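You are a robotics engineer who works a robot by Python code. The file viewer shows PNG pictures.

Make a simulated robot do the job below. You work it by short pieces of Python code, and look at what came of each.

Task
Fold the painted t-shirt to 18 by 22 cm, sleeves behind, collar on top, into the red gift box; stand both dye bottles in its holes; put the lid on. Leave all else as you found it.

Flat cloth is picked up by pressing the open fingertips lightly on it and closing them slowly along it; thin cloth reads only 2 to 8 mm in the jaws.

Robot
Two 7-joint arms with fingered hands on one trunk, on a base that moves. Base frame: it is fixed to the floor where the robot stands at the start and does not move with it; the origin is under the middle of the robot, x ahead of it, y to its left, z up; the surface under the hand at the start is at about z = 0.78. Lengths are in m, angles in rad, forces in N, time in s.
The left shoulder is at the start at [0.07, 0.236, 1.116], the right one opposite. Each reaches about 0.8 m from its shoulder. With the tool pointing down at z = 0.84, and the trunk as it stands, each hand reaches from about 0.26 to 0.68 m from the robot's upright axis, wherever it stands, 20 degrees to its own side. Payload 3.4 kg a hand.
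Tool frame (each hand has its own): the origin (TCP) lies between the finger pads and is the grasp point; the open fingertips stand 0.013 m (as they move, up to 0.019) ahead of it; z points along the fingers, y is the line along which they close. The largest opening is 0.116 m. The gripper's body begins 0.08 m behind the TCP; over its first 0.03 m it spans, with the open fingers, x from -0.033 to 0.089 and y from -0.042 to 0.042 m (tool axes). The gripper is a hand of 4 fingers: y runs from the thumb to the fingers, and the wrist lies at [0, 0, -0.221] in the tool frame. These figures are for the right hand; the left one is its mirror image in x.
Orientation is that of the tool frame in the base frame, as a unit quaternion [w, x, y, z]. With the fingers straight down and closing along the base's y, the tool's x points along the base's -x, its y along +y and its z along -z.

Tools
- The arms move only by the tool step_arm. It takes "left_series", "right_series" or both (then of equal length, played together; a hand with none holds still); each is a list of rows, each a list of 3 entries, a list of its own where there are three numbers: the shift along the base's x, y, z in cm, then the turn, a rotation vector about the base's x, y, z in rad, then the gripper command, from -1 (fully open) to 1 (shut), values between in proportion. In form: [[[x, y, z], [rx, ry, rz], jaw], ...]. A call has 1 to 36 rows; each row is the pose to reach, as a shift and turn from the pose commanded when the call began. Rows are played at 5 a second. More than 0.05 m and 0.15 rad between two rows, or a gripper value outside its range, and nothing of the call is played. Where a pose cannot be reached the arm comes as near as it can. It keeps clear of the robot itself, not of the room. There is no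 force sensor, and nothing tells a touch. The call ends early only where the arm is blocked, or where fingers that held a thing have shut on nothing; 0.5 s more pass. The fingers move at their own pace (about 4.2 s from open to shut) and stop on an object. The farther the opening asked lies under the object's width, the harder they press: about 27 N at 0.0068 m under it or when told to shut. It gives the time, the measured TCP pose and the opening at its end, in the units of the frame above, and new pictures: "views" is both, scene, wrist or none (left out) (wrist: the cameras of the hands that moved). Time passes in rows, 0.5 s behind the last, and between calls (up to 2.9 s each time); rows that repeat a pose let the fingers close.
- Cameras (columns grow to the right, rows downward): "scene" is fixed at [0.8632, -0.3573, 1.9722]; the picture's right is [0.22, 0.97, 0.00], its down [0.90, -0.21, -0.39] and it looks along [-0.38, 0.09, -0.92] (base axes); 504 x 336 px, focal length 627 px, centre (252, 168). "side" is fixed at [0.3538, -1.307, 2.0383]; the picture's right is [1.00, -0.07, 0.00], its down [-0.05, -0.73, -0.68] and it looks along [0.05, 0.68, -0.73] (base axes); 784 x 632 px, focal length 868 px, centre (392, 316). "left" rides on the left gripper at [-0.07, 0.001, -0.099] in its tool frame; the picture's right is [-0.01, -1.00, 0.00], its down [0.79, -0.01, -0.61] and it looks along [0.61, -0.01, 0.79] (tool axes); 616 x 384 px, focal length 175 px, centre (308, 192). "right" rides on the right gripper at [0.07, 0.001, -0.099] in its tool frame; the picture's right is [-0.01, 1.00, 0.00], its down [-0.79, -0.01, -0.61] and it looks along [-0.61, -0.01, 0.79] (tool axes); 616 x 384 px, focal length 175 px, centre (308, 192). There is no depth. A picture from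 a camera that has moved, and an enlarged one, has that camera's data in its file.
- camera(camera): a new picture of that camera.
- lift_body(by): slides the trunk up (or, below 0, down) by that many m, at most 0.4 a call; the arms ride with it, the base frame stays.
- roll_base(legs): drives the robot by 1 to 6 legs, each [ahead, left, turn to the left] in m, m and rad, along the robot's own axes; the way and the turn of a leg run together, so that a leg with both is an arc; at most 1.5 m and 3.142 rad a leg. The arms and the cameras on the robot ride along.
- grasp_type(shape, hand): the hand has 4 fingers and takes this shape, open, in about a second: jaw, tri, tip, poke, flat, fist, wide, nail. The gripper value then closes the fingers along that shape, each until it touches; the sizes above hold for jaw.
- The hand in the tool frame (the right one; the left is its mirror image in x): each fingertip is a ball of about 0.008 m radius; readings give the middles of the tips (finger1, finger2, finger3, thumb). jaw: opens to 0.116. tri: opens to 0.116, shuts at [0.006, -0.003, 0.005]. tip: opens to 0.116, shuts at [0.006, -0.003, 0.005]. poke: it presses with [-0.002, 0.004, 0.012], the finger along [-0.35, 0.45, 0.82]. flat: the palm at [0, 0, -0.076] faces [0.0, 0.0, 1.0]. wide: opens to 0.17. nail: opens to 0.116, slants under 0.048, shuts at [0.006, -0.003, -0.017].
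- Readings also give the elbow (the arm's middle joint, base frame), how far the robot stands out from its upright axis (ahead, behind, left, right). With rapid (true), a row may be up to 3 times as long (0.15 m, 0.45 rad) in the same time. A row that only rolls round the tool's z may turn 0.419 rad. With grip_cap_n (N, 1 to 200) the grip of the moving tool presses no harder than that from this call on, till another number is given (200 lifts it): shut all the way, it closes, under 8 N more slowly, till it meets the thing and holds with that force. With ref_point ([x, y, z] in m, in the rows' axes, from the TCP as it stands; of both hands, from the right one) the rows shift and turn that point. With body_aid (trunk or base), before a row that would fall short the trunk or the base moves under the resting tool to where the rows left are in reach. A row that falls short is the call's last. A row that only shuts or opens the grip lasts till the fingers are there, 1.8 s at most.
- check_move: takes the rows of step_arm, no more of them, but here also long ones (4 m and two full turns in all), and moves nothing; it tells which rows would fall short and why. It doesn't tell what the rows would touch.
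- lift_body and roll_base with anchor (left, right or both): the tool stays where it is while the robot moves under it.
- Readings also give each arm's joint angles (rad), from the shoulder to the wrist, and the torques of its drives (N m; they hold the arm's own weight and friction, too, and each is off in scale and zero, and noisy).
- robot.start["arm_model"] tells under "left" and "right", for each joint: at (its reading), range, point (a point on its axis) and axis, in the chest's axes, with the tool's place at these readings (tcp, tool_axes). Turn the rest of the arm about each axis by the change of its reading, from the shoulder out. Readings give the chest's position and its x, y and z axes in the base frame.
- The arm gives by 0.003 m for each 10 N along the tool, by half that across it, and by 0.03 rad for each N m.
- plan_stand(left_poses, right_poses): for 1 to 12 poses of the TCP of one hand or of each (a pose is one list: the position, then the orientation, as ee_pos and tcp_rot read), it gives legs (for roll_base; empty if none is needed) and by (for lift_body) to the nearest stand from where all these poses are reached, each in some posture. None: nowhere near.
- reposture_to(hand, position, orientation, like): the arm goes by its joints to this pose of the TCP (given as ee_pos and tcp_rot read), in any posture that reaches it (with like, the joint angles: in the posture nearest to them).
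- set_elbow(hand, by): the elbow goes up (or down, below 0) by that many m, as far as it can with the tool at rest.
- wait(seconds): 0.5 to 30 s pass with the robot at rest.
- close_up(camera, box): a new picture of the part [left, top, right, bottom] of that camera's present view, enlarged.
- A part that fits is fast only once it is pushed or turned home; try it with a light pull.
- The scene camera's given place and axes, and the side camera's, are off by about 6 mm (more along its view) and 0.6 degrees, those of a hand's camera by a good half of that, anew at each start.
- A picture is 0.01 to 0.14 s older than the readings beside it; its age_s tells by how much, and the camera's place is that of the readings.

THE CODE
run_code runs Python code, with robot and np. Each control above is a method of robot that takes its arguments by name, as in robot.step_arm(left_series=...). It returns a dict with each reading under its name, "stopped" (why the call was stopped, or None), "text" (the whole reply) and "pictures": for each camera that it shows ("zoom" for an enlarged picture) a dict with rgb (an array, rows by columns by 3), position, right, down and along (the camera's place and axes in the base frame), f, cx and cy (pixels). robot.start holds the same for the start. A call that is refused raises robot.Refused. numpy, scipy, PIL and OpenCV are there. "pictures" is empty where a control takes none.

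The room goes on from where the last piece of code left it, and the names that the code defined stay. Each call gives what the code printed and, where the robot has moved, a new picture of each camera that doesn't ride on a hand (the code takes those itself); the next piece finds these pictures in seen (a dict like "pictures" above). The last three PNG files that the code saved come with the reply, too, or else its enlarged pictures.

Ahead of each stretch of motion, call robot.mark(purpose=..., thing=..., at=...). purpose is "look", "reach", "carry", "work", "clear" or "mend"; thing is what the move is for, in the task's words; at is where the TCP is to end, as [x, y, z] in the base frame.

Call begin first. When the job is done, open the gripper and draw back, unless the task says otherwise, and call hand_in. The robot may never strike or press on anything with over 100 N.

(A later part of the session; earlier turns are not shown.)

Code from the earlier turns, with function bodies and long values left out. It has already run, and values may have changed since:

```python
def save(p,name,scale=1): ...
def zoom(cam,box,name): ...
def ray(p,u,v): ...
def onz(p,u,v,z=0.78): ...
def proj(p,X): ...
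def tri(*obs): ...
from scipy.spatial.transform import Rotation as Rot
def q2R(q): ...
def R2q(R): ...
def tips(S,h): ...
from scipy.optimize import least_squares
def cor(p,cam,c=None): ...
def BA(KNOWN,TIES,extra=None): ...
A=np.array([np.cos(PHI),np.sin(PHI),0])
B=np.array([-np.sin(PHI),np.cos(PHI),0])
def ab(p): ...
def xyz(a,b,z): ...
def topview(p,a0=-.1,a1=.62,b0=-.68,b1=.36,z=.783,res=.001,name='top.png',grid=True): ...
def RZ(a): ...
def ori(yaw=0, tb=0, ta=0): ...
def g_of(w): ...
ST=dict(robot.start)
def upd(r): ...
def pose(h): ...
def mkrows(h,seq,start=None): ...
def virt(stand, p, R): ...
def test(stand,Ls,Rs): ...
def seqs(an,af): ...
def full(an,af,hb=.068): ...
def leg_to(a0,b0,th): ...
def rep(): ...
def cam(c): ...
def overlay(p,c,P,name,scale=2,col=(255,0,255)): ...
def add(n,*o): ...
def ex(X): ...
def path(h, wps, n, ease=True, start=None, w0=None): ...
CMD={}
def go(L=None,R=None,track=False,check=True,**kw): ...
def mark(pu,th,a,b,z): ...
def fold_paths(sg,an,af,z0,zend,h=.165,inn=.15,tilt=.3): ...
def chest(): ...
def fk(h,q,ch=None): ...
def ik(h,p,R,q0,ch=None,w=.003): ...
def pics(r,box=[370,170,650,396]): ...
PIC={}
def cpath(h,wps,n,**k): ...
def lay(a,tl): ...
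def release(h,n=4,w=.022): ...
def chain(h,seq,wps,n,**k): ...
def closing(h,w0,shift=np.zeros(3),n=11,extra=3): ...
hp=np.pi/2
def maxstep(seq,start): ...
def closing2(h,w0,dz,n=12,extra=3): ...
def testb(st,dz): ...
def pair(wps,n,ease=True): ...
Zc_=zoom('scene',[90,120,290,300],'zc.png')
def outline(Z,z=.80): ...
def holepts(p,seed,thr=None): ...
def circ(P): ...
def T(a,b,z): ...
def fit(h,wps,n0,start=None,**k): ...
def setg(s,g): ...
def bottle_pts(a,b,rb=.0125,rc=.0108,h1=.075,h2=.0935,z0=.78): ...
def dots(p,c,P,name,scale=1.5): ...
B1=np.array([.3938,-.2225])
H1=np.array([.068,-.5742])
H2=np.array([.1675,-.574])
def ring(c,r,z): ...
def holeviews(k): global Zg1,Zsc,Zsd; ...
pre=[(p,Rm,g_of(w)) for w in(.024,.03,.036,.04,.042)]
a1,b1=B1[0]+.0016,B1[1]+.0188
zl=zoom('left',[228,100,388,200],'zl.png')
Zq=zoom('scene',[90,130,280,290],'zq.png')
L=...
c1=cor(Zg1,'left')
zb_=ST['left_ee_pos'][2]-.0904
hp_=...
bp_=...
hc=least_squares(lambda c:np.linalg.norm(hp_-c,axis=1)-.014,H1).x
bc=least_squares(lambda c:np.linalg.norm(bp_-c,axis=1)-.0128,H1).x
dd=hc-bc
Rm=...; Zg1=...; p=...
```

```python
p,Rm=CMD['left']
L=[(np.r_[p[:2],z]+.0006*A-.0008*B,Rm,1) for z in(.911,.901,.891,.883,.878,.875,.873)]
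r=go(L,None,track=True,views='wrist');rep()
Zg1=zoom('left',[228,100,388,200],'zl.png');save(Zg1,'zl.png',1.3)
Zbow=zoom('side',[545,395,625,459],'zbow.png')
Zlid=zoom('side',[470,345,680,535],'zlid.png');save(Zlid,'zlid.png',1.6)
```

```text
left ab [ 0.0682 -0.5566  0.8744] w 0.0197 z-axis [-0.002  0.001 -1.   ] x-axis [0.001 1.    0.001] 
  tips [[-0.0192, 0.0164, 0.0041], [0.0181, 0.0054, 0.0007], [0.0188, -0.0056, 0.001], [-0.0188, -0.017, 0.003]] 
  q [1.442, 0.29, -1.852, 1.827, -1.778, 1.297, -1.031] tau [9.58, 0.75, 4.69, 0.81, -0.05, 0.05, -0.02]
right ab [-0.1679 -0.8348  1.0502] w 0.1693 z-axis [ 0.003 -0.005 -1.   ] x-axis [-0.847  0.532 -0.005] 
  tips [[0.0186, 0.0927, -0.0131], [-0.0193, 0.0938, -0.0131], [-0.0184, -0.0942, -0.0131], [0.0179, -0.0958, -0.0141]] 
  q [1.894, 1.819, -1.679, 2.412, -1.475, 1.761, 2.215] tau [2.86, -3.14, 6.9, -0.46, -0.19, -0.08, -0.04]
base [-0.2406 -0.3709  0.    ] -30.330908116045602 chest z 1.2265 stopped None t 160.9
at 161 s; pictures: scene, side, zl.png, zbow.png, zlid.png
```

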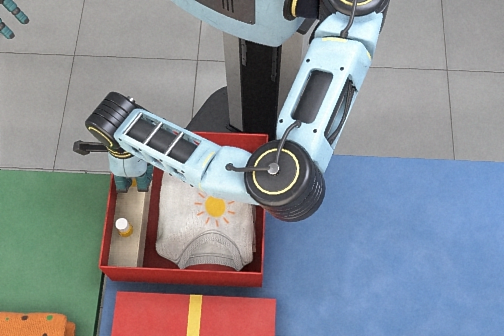

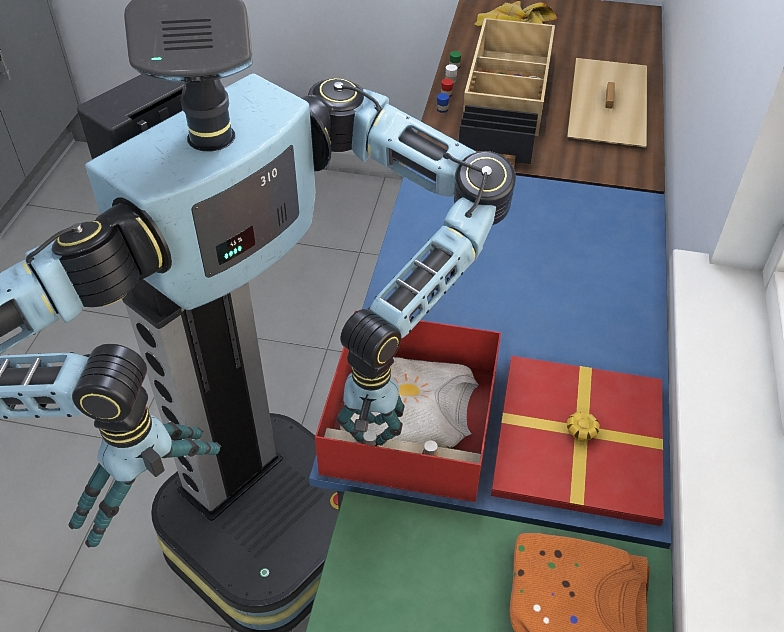

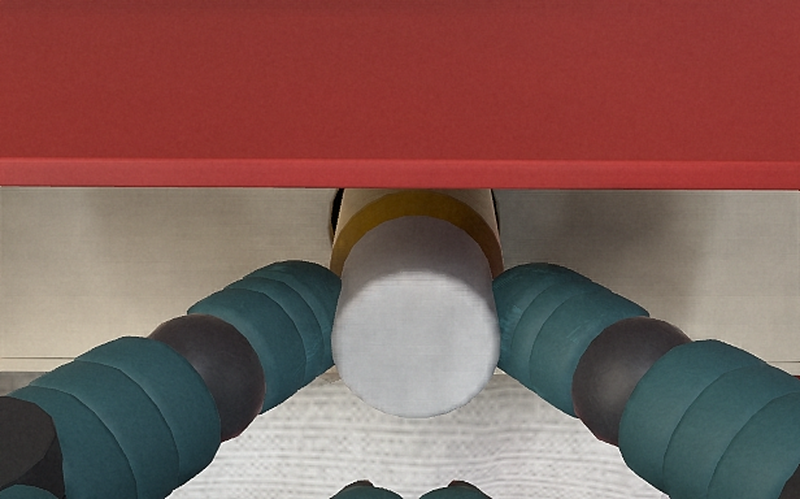

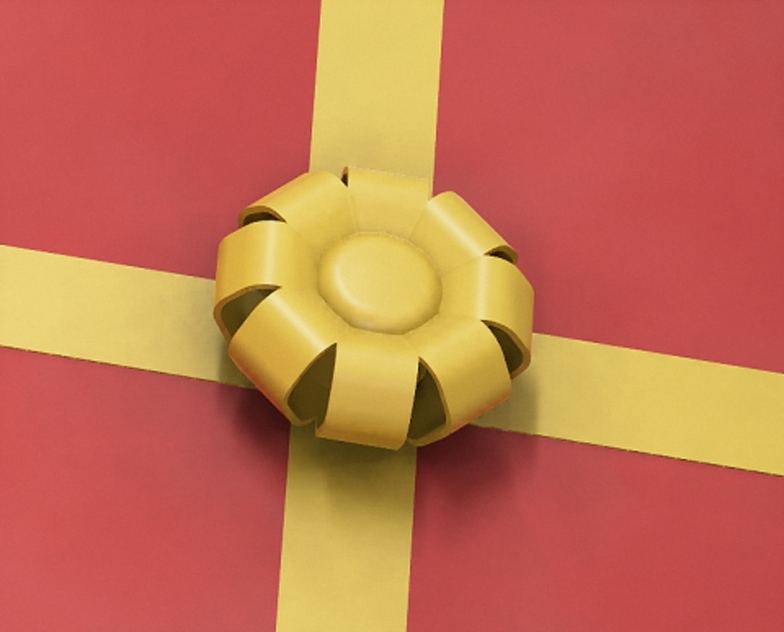

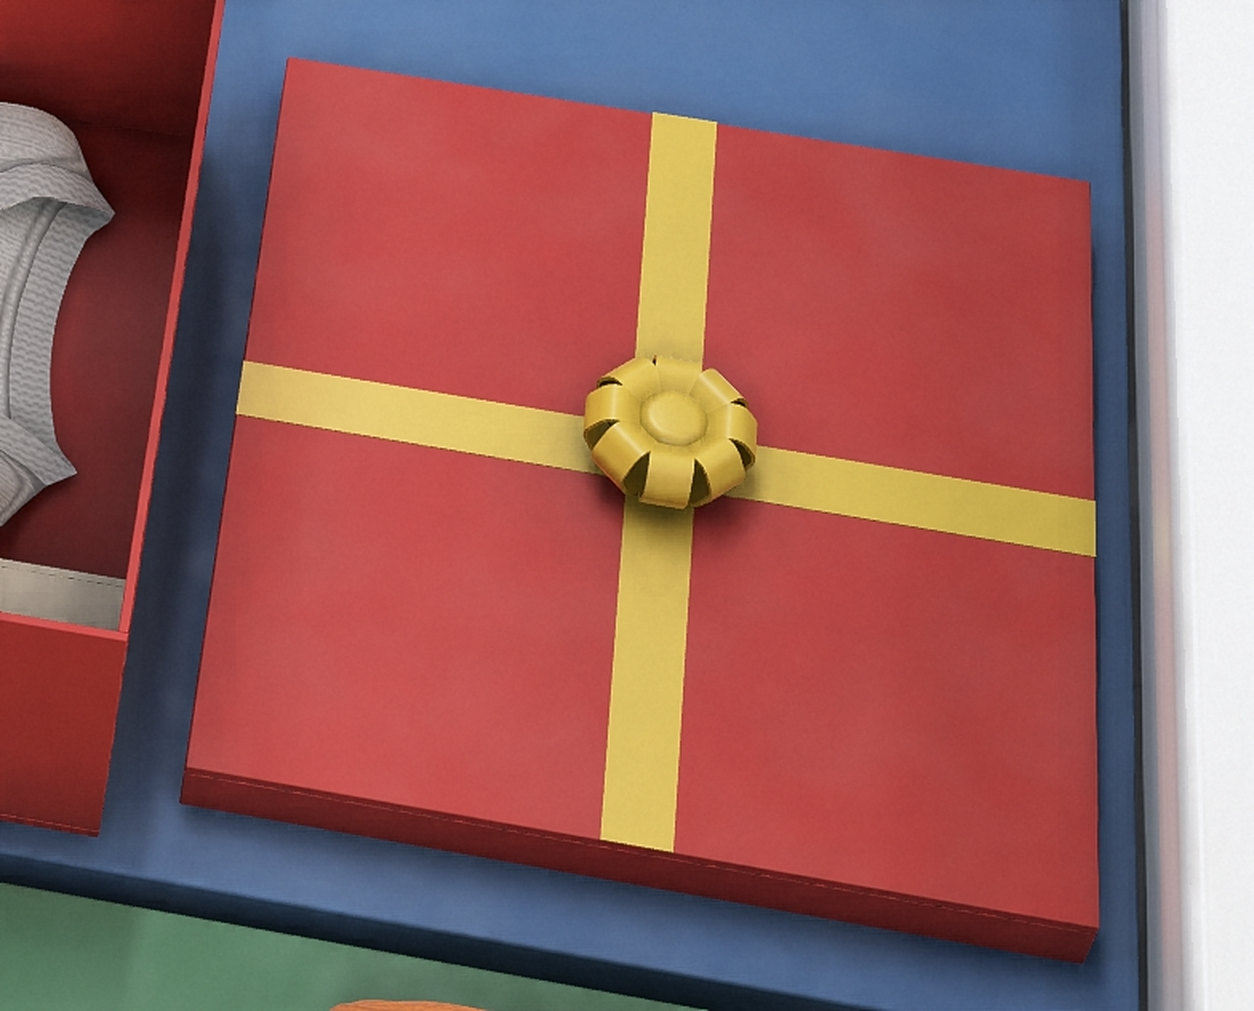

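```python
cz=cor(Zlid,'side')
for z_ in(.798,.799,.80):
    C=np.array([ab(onz(cz,u/1.6,v/1.6,z_)) for u,v in[(289,58),(1090,182),(1099,927),(186,768)]]);print(z_,C[:,:2].tolist(),C.mean(0))
print('bottom',ab(onz(cz,180/1.6,802/1.6,.78)),ab(onz(cz,1085/1.6,963/1.6,.78)))
cw=cor(Zbow,'side')
for z_ in(.81,.815,.82,.825): print(z_,'knob',ab(onz(cw,380,275,z_)),'side',ab(onz(cw,215,295,z_-.008)),ab(onz(cw,535,325,z_-.008)))
cb=cor(PIC['zs'],'side')
Zbx=zoom('side',[300,295,520,510],'zbx.png');save(Zbx,'zbx.png',1.6)
```

```text
0.798 [[0.2759279348655185, -0.2894071481700119], [0.5522461208756123, -0.2903191185493615], [0.551230838910055, -0.5844564570667091], [0.2745085385553875, -0.5840352235300824]] [ 0.4135 -0.4371  0.798 ]
0.799 [[0.27591289696001003, -0.29027939916190565], [0.5520081432558833, -0.2911906337430848], [0.550993680442603, -0.585090655654032], [0.2744946458506793, -0.5846697619780769]] [ 0.4134 -0.4378  0.799 ]
0.8 [[0.27589785905450165, -0.2911516501537997], [0.5517701656361544, -0.29206214893680826], [0.5507565219751511, -0.5857248542413548], [0.2744807531459712, -0.5853043004260712]] [ 0.4132 -0.4386  0.8   ]
bottom [ 0.2744 -0.5852  0.78  ] [ 0.5511 -0.5865  0.78  ]
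0.81 knob [ 0.4148 -0.4272  0.81  ] side [ 0.3872 -0.4314  0.802 ] [ 0.4433 -0.4266  0.802 ]
0.815 knob [ 0.4141 -0.4311  0.815 ] side [ 0.3867 -0.4352  0.807 ] [ 0.4426 -0.4304  0.807 ]
0.82 knob [ 0.4135 -0.4349  0.82  ] side [ 0.3861 -0.439   0.812 ] [ 0.4418 -0.4343  0.812 ]
0.825 knob [ 0.4129 -0.4388  0.825 ] side [ 0.3856 -0.4428  0.817 ] [ 0.4411 -0.4381  0.817 ]
at 161 s; pictures: zbx.png
```

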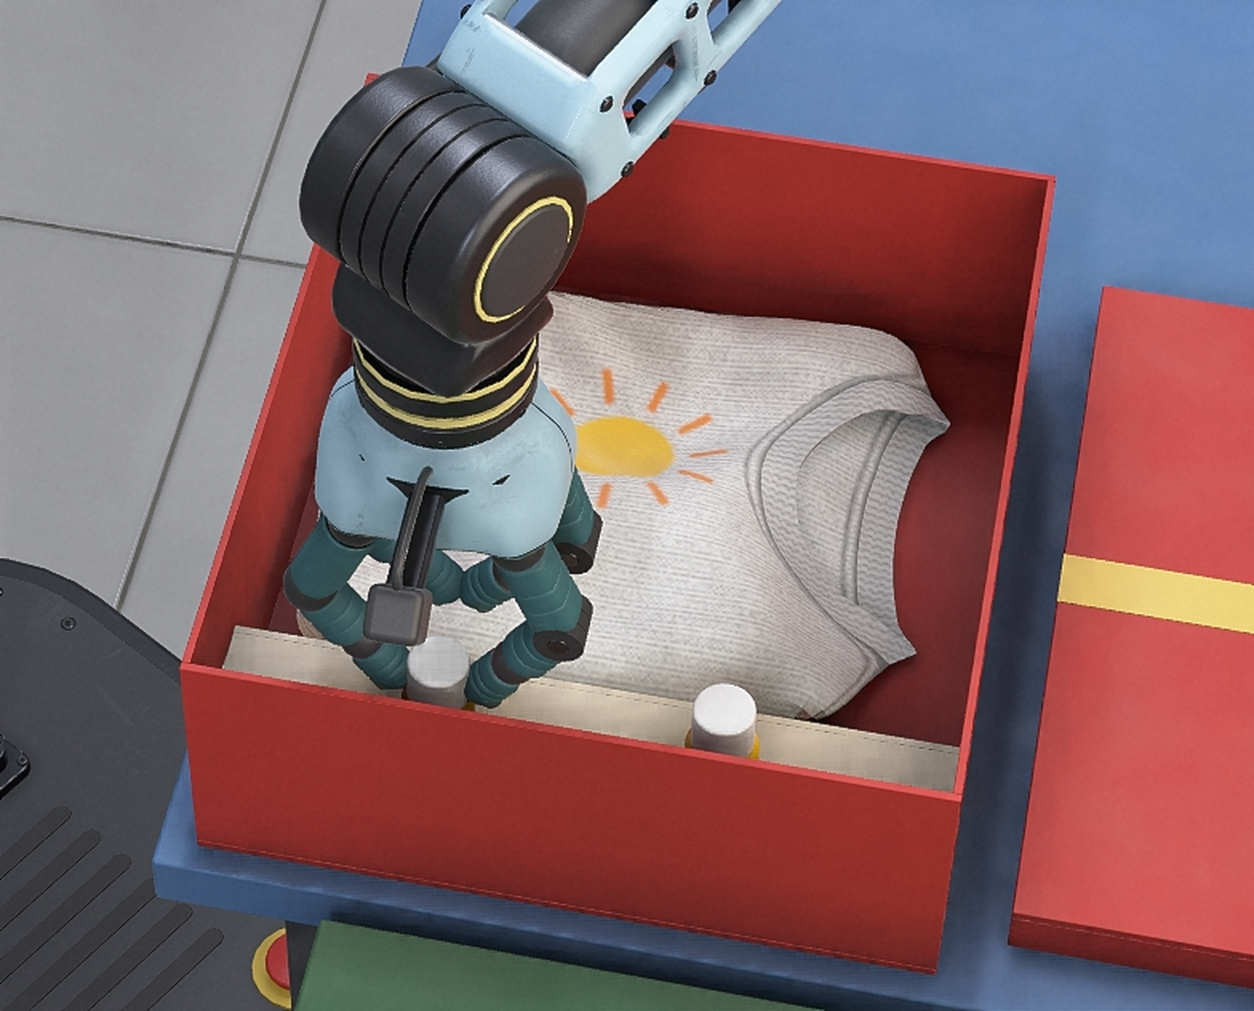

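```python
mark('clear','dye bottle',H1[0],H1[1]+.019,.93)
LC=np.array([.4133,-.438])
p,Rm=CMD['left'];pre=[(p,Rm,g_of(w)) for w in(.024,.03,.036,.04,.042)]
r=go(pre+path('left',[(1,H1[0],H1[1]+.018,.925,-hp,0,0,.042)],4,start=(p,Rm),w0=.042,ease=False),None,track=True)
mark('reach','lid',LC[0],LC[1],.8155)
L=fit('left',[(.3,.17,-.515,.945,-hp,0,0,.06),(.72,.37,-.45,.915,-hp,0,0,.078),(1,LC[0]+.001,LC[1]-.0005,.855,-hp,0,0,.078)],15)
r=go(L,None,views='wrist');rep()
PIC['left']=r['pictures']['left'];save(PIC['left'],'l.png',2)
Zq=zoom('scene',[90,130,280,290],'zq.png');save(Zq,'zq.png',2)
Zsill=zoom('side',[620,220,784,360],'zsill.png')
```

```text
left ab [ 0.4151 -0.4381  0.8549] w 0.0768 z-axis [ 0.003  0.    -1.   ] x-axis [0.001 1.    0.   ] 
  tips [[-0.0183, 0.0461, 0.0054], [0.0186, 0.0477, 0.0038], [0.0186, -0.0454, 0.0048], [-0.0187, -0.0473, 0.0052]] 
  q [1.368, 0.496, -1.738, 0.829, -1.527, 1.251, -2.276] tau [14.13, 1.62, 4.29, 0.39, 0.04, 0.03, 0.04]
right ab [-0.1674 -0.8347  1.0502] w 0.1694 z-axis [ 0.003 -0.005 -1.   ] x-axis [-0.847  0.532 -0.005] 
  tips [[0.0186, 0.0927, -0.0131], [-0.0193, 0.0938, -0.0131], [-0.0184, -0.0942, -0.0131], [0.0179, -0.0958, -0.0141]] 
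  q [1.894, 1.822, -1.677, 2.414, -1.473, 1.763, 2.213] tau [3.13, -3.18, 7.11, -0.41, -0.11, -0.02, -0.04]
base [-0.2406 -0.3709  0.    ] -30.330908116045602 chest z 1.2258 stopped None t 168.4
at 168 s; pictures: scene, side, l.png, zq.png, zsill.png
```

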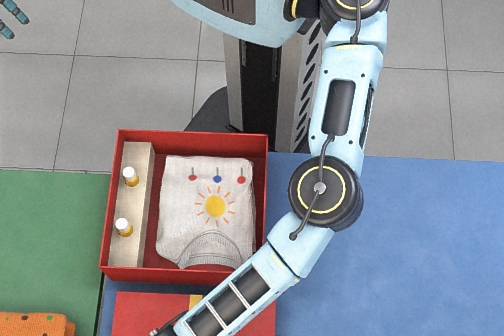

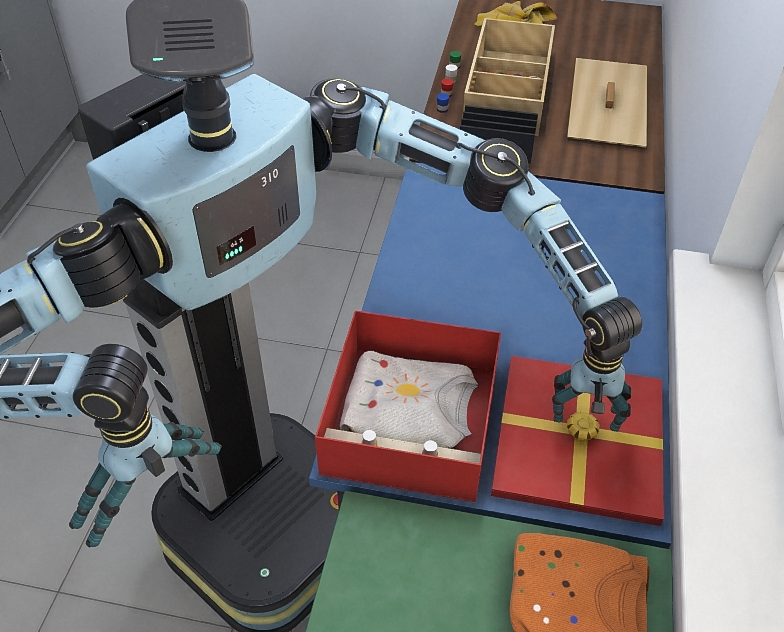

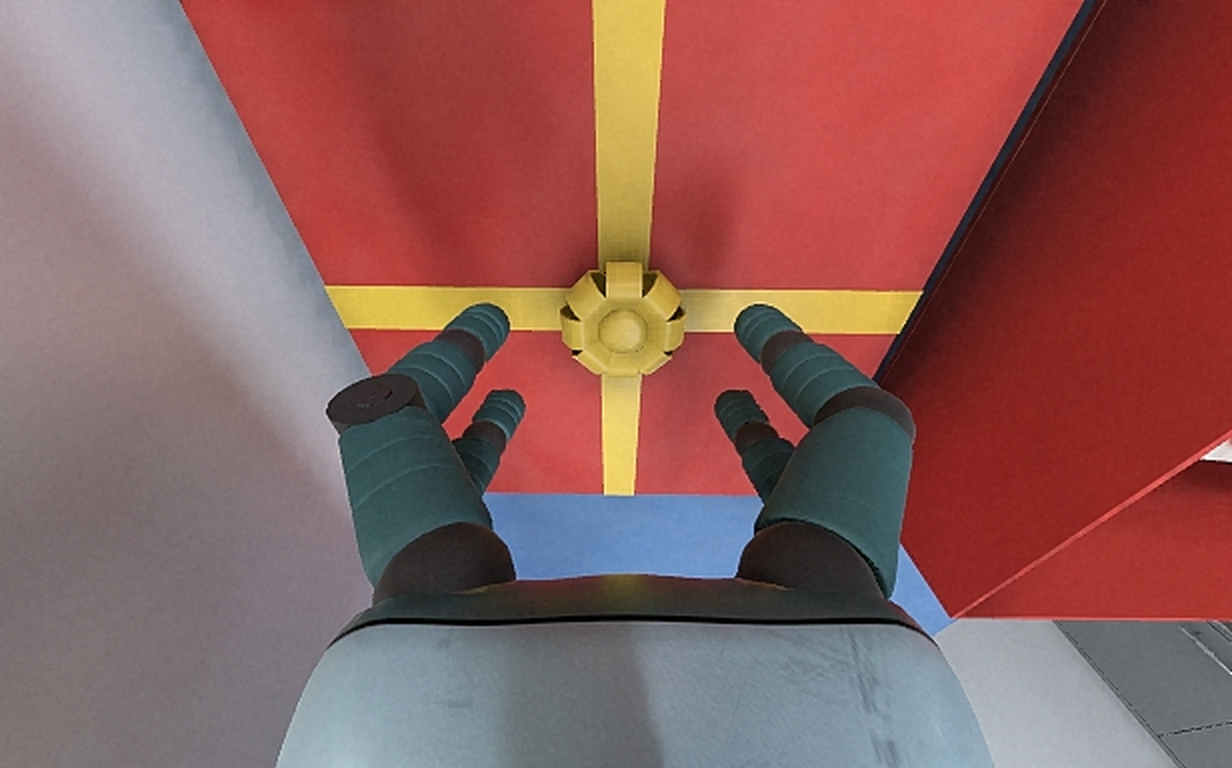

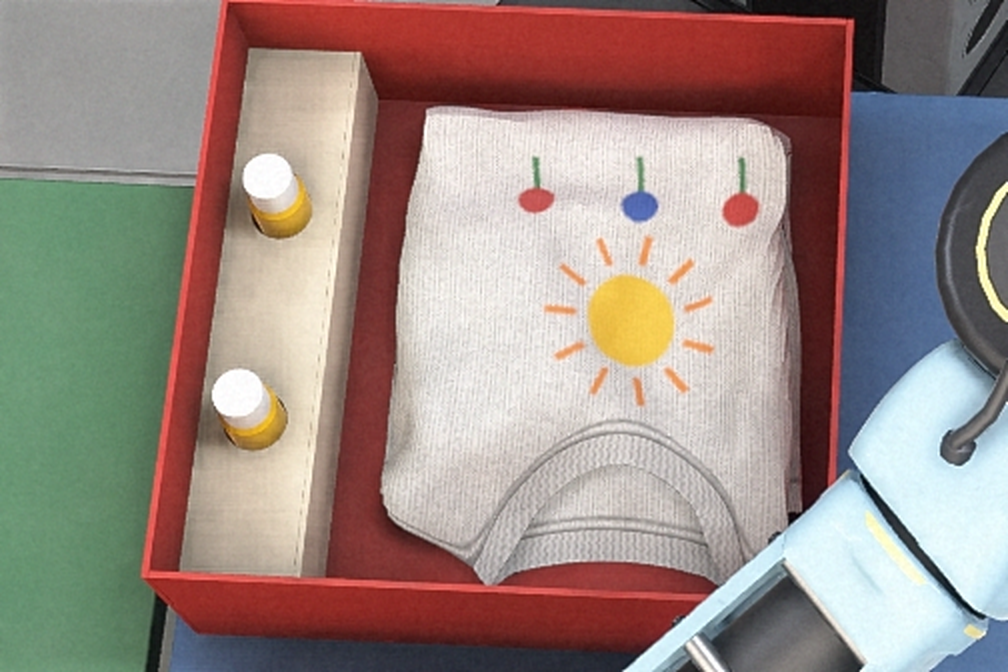

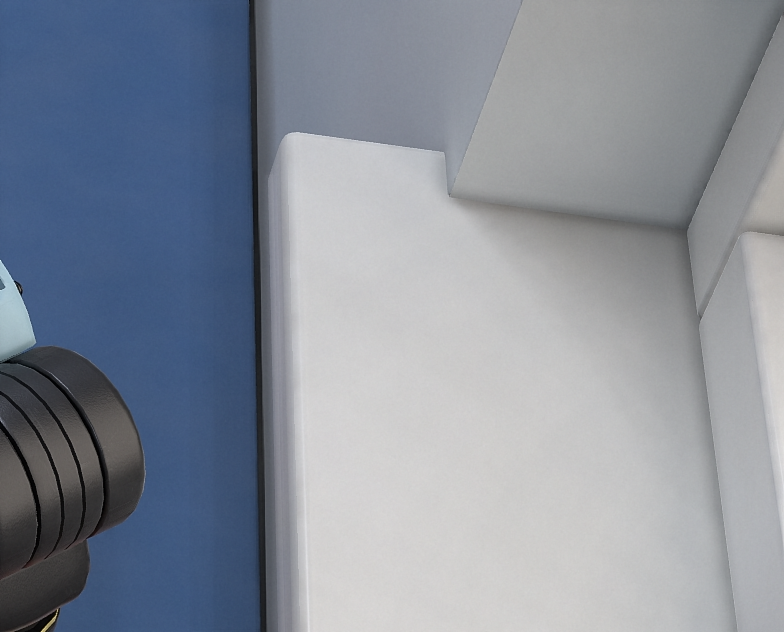

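```python
cs_=cor(Zsill,'side')
for aw in(.57,.58):
    o,d=ray(cs_,444,152);t=(aw-ab(o)[0])/(d@A);Pw=o+t*d;print('sill z',Pw[2],'front',ab(onz(cs_,288,132,Pw[2])),'under',ab(onz(cs_,268,175,Pw[2]-.025)))
cl=cor(PIC['left'],'left')
print('knob',ab(onz(cl,623/2,331/2,.824)),'cross',ab(onz(cl,624/2,310/2,.7998)))
print('edges',[ab(onz(cl,u/2,v/2,.7995))[:2] for u,v in[(180,0),(327,287),(1087,0),(922,292),(500,493),(740,495)]])
print('box',[ab(onz(cl,u/2,v/2,.889))[:2] for u,v in[(950,618),(1232,430),(1232,619)]])
print(ab(tips(ST,'left')))
```

```text
sill z 1.0576791770464182 front [ 0.5139 -0.2284  1.0577] under [ 0.5126 -0.2252  1.0327]
sill z 1.0263482526672512 front [ 0.5221 -0.1919  1.0263] under [ 0.5206 -0.1894  1.0013]
knob [ 0.4137 -0.4426  0.824 ] cross [ 0.4129 -0.4408  0.7998]
edges [array([ 0.5505, -0.5431]), array([ 0.551 , -0.4518]), array([ 0.2734, -0.5432]), array([ 0.2742, -0.4501]), array([ 0.502 , -0.2945]), array([ 0.3251, -0.2932])]
box [array([ 0.255 , -0.3226]), array([ 0.2541, -0.4492]), array([ 0.12  , -0.3231])]
[[ 0.4612 -0.4565  0.8496]
 [ 0.4628 -0.4196  0.8512]
 [ 0.3697 -0.4195  0.85  ]
 [ 0.3678 -0.4568  0.8496]]
at 168 s; pictures: none, as the robot has not moved
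```

```python
L=path('left',[(1,.4138,-.4386,.8155,-hp,0,0,.076)],6)
p,Rm,_=L[-1];L+=[(p,Rm,g_of(w)) for w in(.07,.064,.058,.052,.046,.04,.034,.028,.02,.01,0,0)]
r=go(L,None,views='wrist',grip_cap_n=16);rep()
PIC['left']=r['pictures']['left'];Lg=PIC['left'];Sg=dict(ST);save(Lg,'l.png',2)
Zl2=zoom('side',[470,345,680,535],'zlid.png');save(Zl2,'zlid.png',1.6)
```

```text
left ab [ 0.4142 -0.4389  0.8154] w 0.0349 z-axis [ 0.003  0.    -1.   ] x-axis [0.001 1.    0.   ] 
  tips [[-0.0184, 0.0238, 0.0049], [0.0191, 0.0229, 0.0039], [0.0191, -0.024, 0.0035], [-0.0191, -0.0256, 0.0039]] 
  q [1.288, 0.419, -1.735, 0.686, -1.524, 1.19, -2.337] tau [14.75, 1.45, 3.85, 0.16, 0.12, 0.09, 0.0]
right ab [-0.1674 -0.8348  1.0502] w 0.1694 z-axis [ 0.003 -0.005 -1.   ] x-axis [-0.847  0.532 -0.005] 
  tips [[0.0186, 0.0927, -0.0131], [-0.0193, 0.0938, -0.0131], [-0.0184, -0.0942, -0.0131], [0.0179, -0.0958, -0.0141]] 
  q [1.894, 1.822, -1.677, 2.414, -1.473, 1.763, 2.213] tau [3.13, -2.76, 7.11, -0.34, -0.11, -0.02, -0.04]
base [-0.2406 -0.3709  0.    ] -30.330908116045602 chest z 1.2258 stopped None t 173.5
at 173 s; pictures: scene, side, l.png, zlid.png
```

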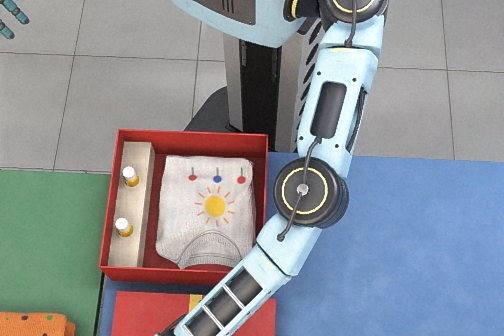

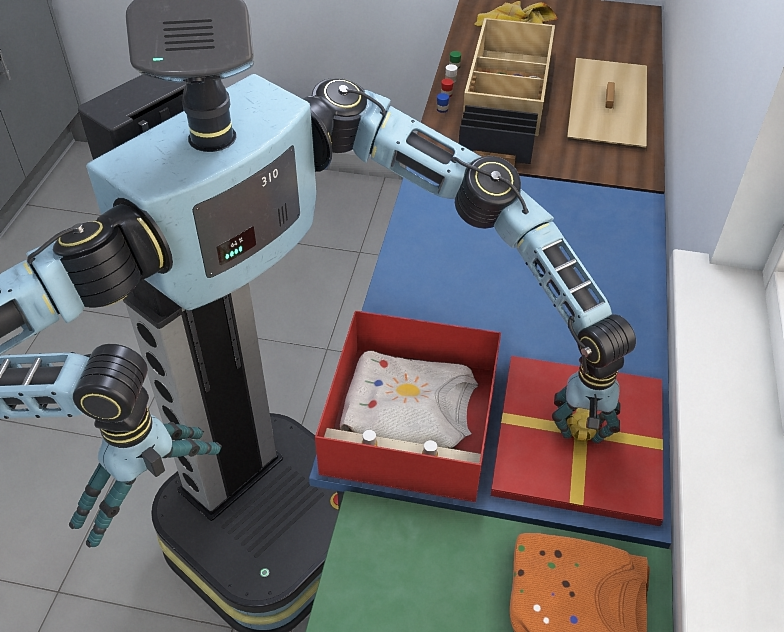

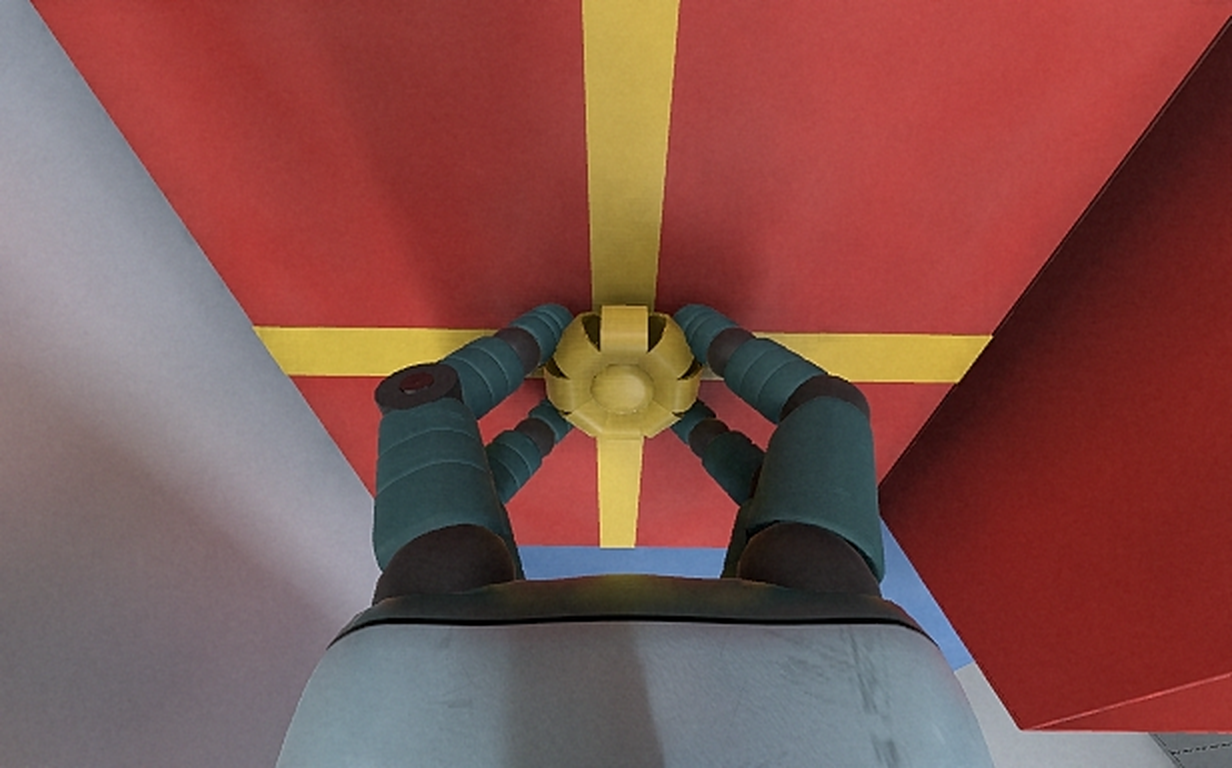

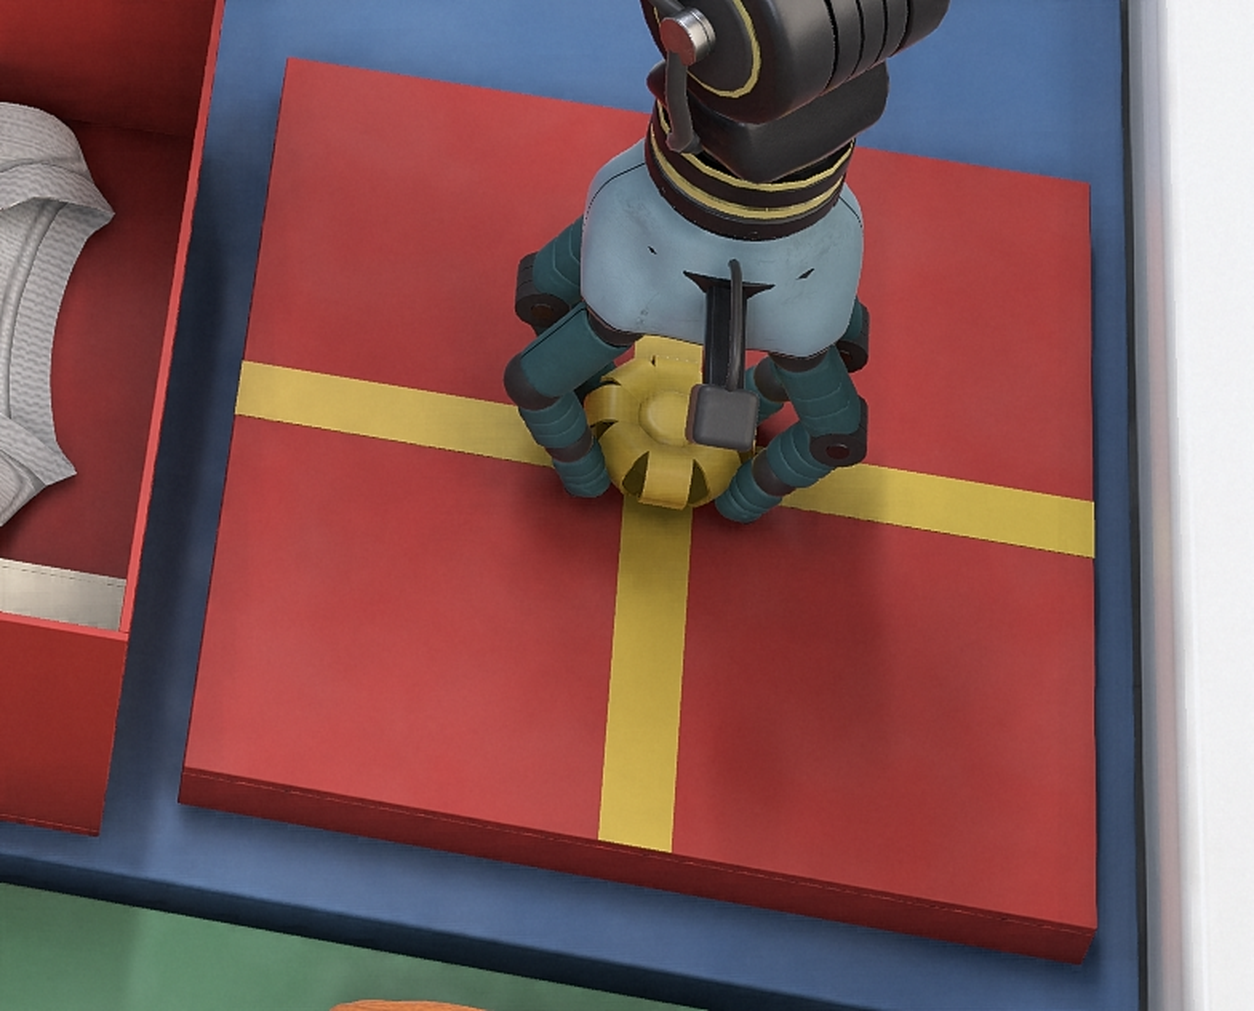

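```python
BXC=np.array([.1185,-.4595]);dl=BXC-np.array([.4129,-.438])
at,bt=.4142+dl[0],-.4389+dl[1]
mark('carry','lid',at,bt,.9075)
L=setg(fit('left',[(.3,.4125,-.439,.925,-hp,0,0,0),(.42,.385,-.441,.952,-hp,0,0,0),(.82,at+.02,bt+.001,.952,-hp+.002,0,0,0),(1,at,bt,.932,-hp+.002,0,0,0)],28),1)
print([tuple(ab(p)[[0,2]].round(3)) for p,_,_ in L[6:16]])
r=go(L,None,views='wrist');rep()
Lh=r['pictures']['left'];save(Lh,'l.png',2)
Zs3=zoom('side',[300,285,530,510],'zs3.png');save(Zs3,'zs3.png',1.6)
Zc3=zoom('scene',[80,105,290,300],'zc3.png');save(Zc3,'zc3.png',2.4)
```

```text
[(np.float64(0.413), np.float64(0.896)), (np.float64(0.413), np.float64(0.908)), (np.float64(0.413), np.float64(0.92)), (np.float64(0.411), np.float64(0.932)), (np.float64(0.401), np.float64(0.944)), (np.float64(0.388), np.float64(0.952)), (np.float64(0.371), np.float64(0.952)), (np.float64(0.346), np.float64(0.952)), (np.float64(0.315), np.float64(0.952)), (np.float64(0.28), np.float64(0.952))]
left ab [ 0.1193 -0.4602  0.9326] w 0.035 z-axis [-0.003  0.002 -1.   ] x-axis [0.001 1.    0.002] 
  tips [[-0.0184, 0.0238, 0.0049], [0.0191, 0.0229, 0.0039], [0.0191, -0.024, 0.0035], [-0.0182, -0.0249, 0.0038]] 
  q [1.566, 0.724, -1.81, 2.161, -1.709, 1.372, -1.166] tau [9.88, 0.0, 6.03, 0.94, 0.0, -0.01, 0.01]
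right ab [-0.1675 -0.8349  1.0501] w 0.1694 z-axis [ 0.003 -0.005 -1.   ] x-axis [-0.847  0.532 -0.005] 
  tips [[0.0185, 0.0936, -0.013], [-0.0193, 0.0938, -0.0131], [-0.0184, -0.0942, -0.0131], [0.0179, -0.0958, -0.0141]] 
  q [1.833, 1.819, -1.623, 2.412, -1.47, 1.747, 2.211] tau [3.07, -2.21, 7.2, -0.37, -0.12, -0.01, -0.04]
base [-0.2406 -0.3709  0.    ] -30.330908116045602 chest z 1.2263 stopped None t 179.5
at 180 s; pictures: scene, side, l.png, zs3.png, zc3.png
```

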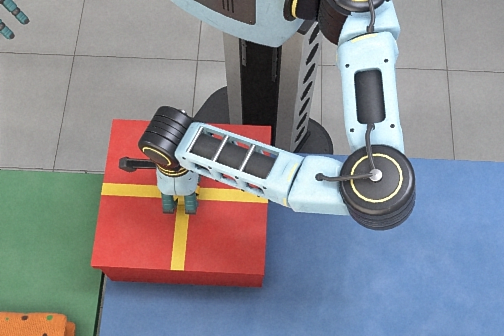

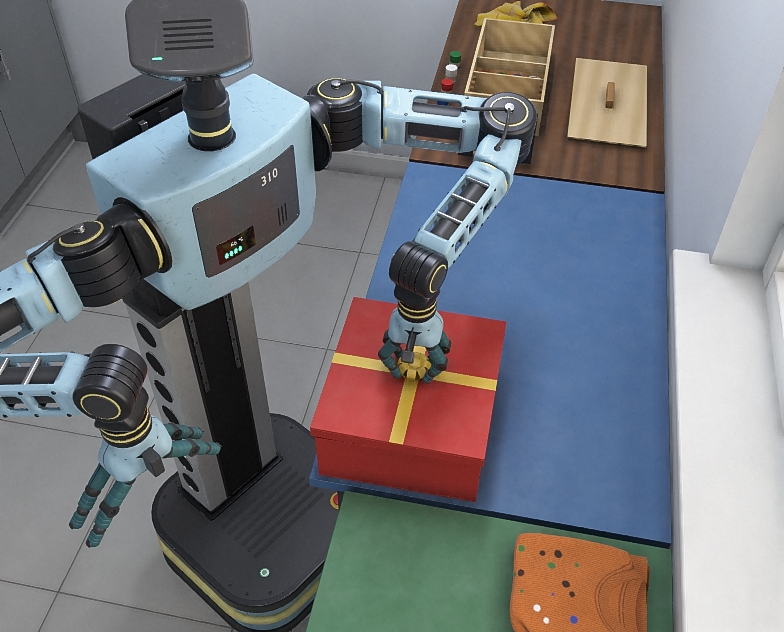

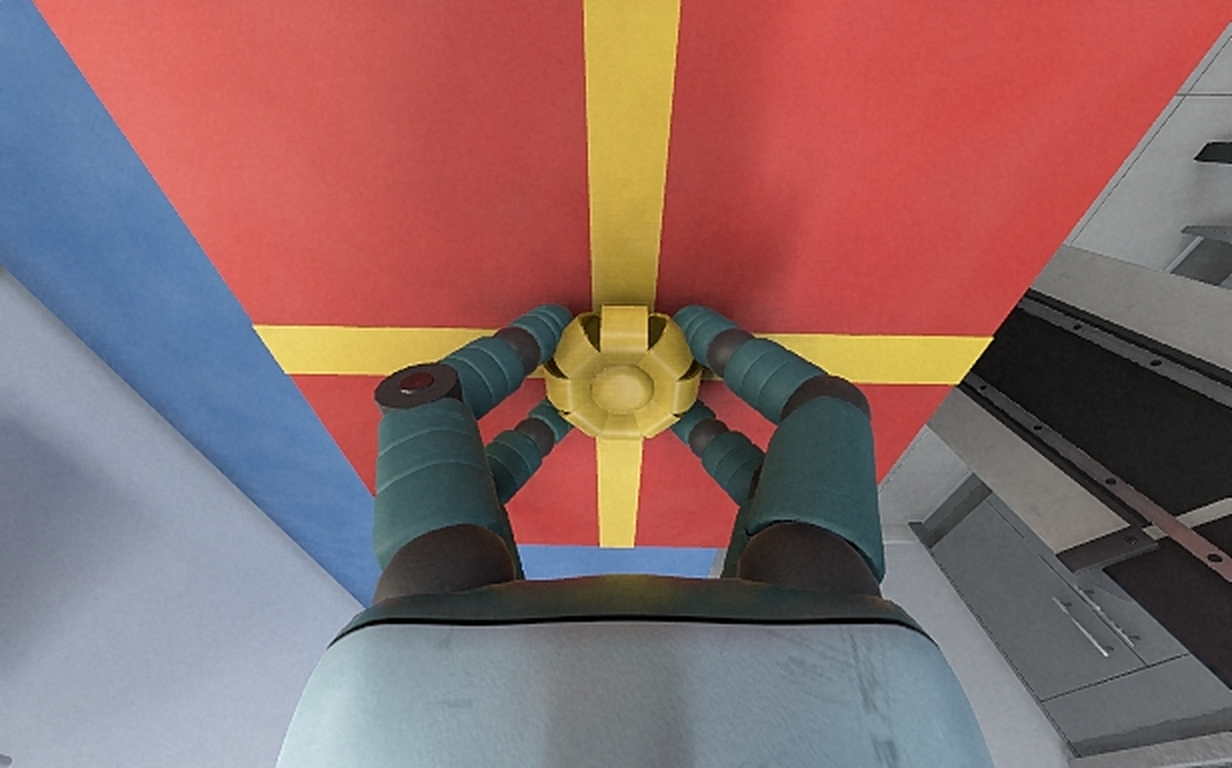

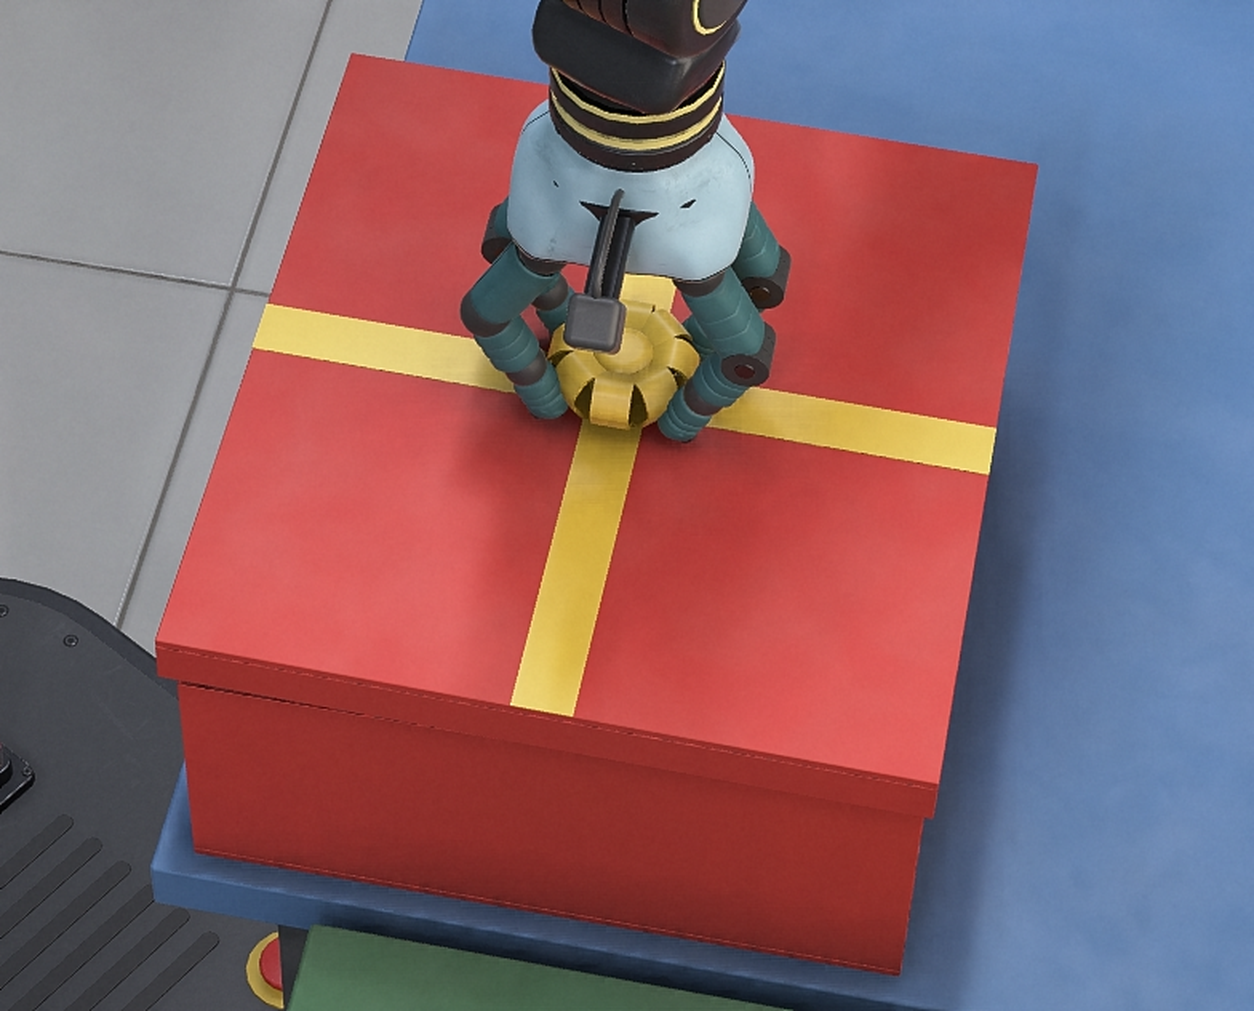

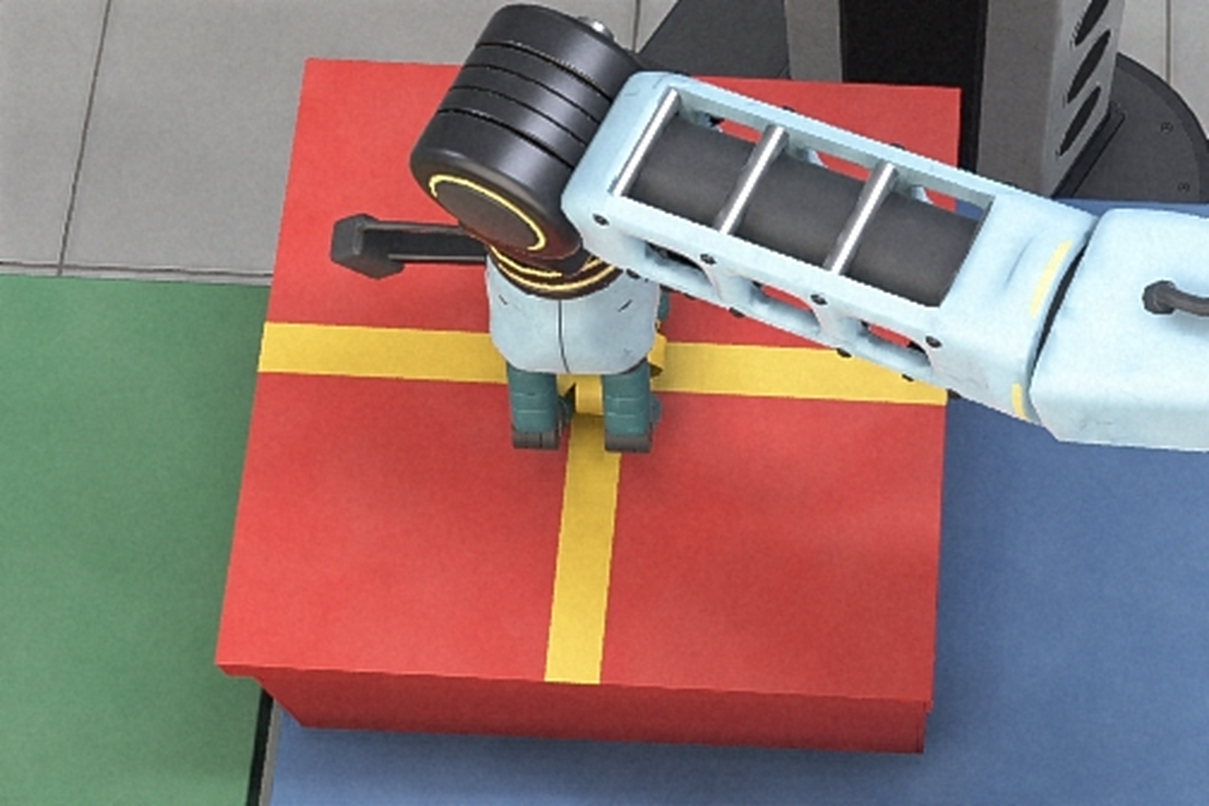

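```python
s3=cor(Zs3,'side');c3_=cor(Zc3,'scene')
lid=dict(NL=((352,54),(960,88)),FL=((1037,164),(933,701)),FR=((937,783),(216,661)),NR=((156,642),(308,57)))
LP=np.array([ab(tri((s3,a[0]/1.6,a[1]/1.6),(c3_,b[0]/2.4,b[1]/2.4))[0]) for a,b in lid.values()]);print(LP,LP.mean(0))
sb=cor(Zbx,'side');cb_=cor(Zc_,'scene')
box=dict(NL=((368,74),(875,59)),FL=((1056,177),(853,629)),FR=((961,799),(180,603)),NR=((180,666),(260,37)))
BPp=np.array([ab(tri((sb,a[0]/1.6,a[1]/1.6),(cb_,b[0]/2.2,b[1]/2.2))[0]) for a,b in box.values()]);print(BPp,BPp.mean(0))
def rel(P,Q):
    P0=P[:,:2]-P[:,:2].mean(0);Q0=Q[:,:2]-Q[:,:2].mean(0)
    return (P.mean(0)-Q.mean(0)),np.arctan2((Q0[:,0]*P0[:,1]-Q0[:,1]*P0[:,0]).sum(),(P0*Q0).sum())
print(rel(LP,BPp));print(LP-BPp)
zl_=.7995+.9326-.8154
print('side only',rel(np.array([ab(onz(s3,a[0]/1.6,a[1]/1.6,zl_)) for a,b in lid.values()]),np.array([ab(onz(sb,a[0]/1.6,a[1]/1.6,.889)) for a,b in box.values()])))
print('scene only',rel(np.array([ab(onz(c3_,b[0]/2.4,b[1]/2.4,zl_)) for a,b in lid.values()]),np.array([ab(onz(cb_,b[0]/2.2,b[1]/2.2,.889)) for a,b in box.values()])))
```

```text
[[-0.0186 -0.3128  0.9193]
 [ 0.2571 -0.3144  0.9155]
 [ 0.2541 -0.6087  0.9165]
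 [-0.0215 -0.6062  0.9188]] [ 0.1178 -0.4605  0.9175]
[[-0.0164 -0.3174  0.8886]
 [ 0.2501 -0.3175  0.8888]
 [ 0.2509 -0.6019  0.8898]
 [-0.0159 -0.6016  0.8893]] [ 0.1172 -0.4596  0.8891]
(array([ 0.0006, -0.0009,  0.0284]), np.float64(-0.009631339775725329))
[[-0.0022  0.0046  0.0307]
 [ 0.007   0.0031  0.0267]
 [ 0.0033 -0.0068  0.0267]
 [-0.0056 -0.0045  0.0294]]
side only (array([ 0.0003, -0.0003,  0.0277]), np.float64(-0.011180403849855417))
scene only (array([ 0.0002, -0.001 ,  0.0277]), np.float64(-0.011013080950824452))
at 180 s; pictures: none, as the robot has not moved
```

```python
p,Rm=pose('left');dR=.0105*np.array([0,0,1.])-.0105*B;d=-.0004*A+.0008*B
L=[(p+d*min(1,f)+[0,0,z],Rot.from_rotvec(dR*min(1,f)).as_matrix()@Rm,1) for f,z in((.5,-.001),(1,-.002),(1,-.004),(1,-.0065),(1,-.009),(1,-.012),(1,-.015))]
r=go(L,None,views='wrist');rep()
save(r['pictures']['left'],'l.png',2)
Zs3=zoom('side',[300,285,530,510],'zs3.png');save(Zs3,'zs3.png',1.6)
Zc3=zoom('scene',[80,105,290,300],'zc3.png');save(Zc3,'zc3.png',2.4)
```

```text
left ab [ 0.1182 -0.4592  0.9174] w 0.035 z-axis [ 0.005 -0.004 -1.   ] x-axis [-0.008  1.    -0.004] 
  tips [[-0.0184, 0.0238, 0.0049], [0.0191, 0.0229, 0.0039], [0.0191, -0.024, 0.0035], [-0.0182, -0.0249, 0.0038]] 
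  q [1.538, 0.721, -1.834, 2.161, -1.763, 1.346, -1.143] tau [9.88, 0.05, 5.9, 1.17, -0.02, 0.01, 0.04]
right ab [-0.1675 -0.8348  1.0502] w 0.1694 z-axis [ 0.003 -0.005 -1.   ] x-axis [-0.847  0.532 -0.005] 
  tips [[0.0185, 0.0936, -0.013], [-0.0193, 0.0938, -0.0131], [-0.0184, -0.0942, -0.0131], [0.0179, -0.0958, -0.0141]] 
  q [1.833, 1.819, -1.623, 2.412, -1.47, 1.747, 2.211] tau [3.07, -2.19, 7.17, -0.38, -0.15, -0.02, -0.04]
base [-0.2406 -0.3709  0.    ] -30.330908116045602 chest z 1.2263 stopped None t 181.3
at 181 s; pictures: scene, side, l.png, zs3.png, zc3.png
```

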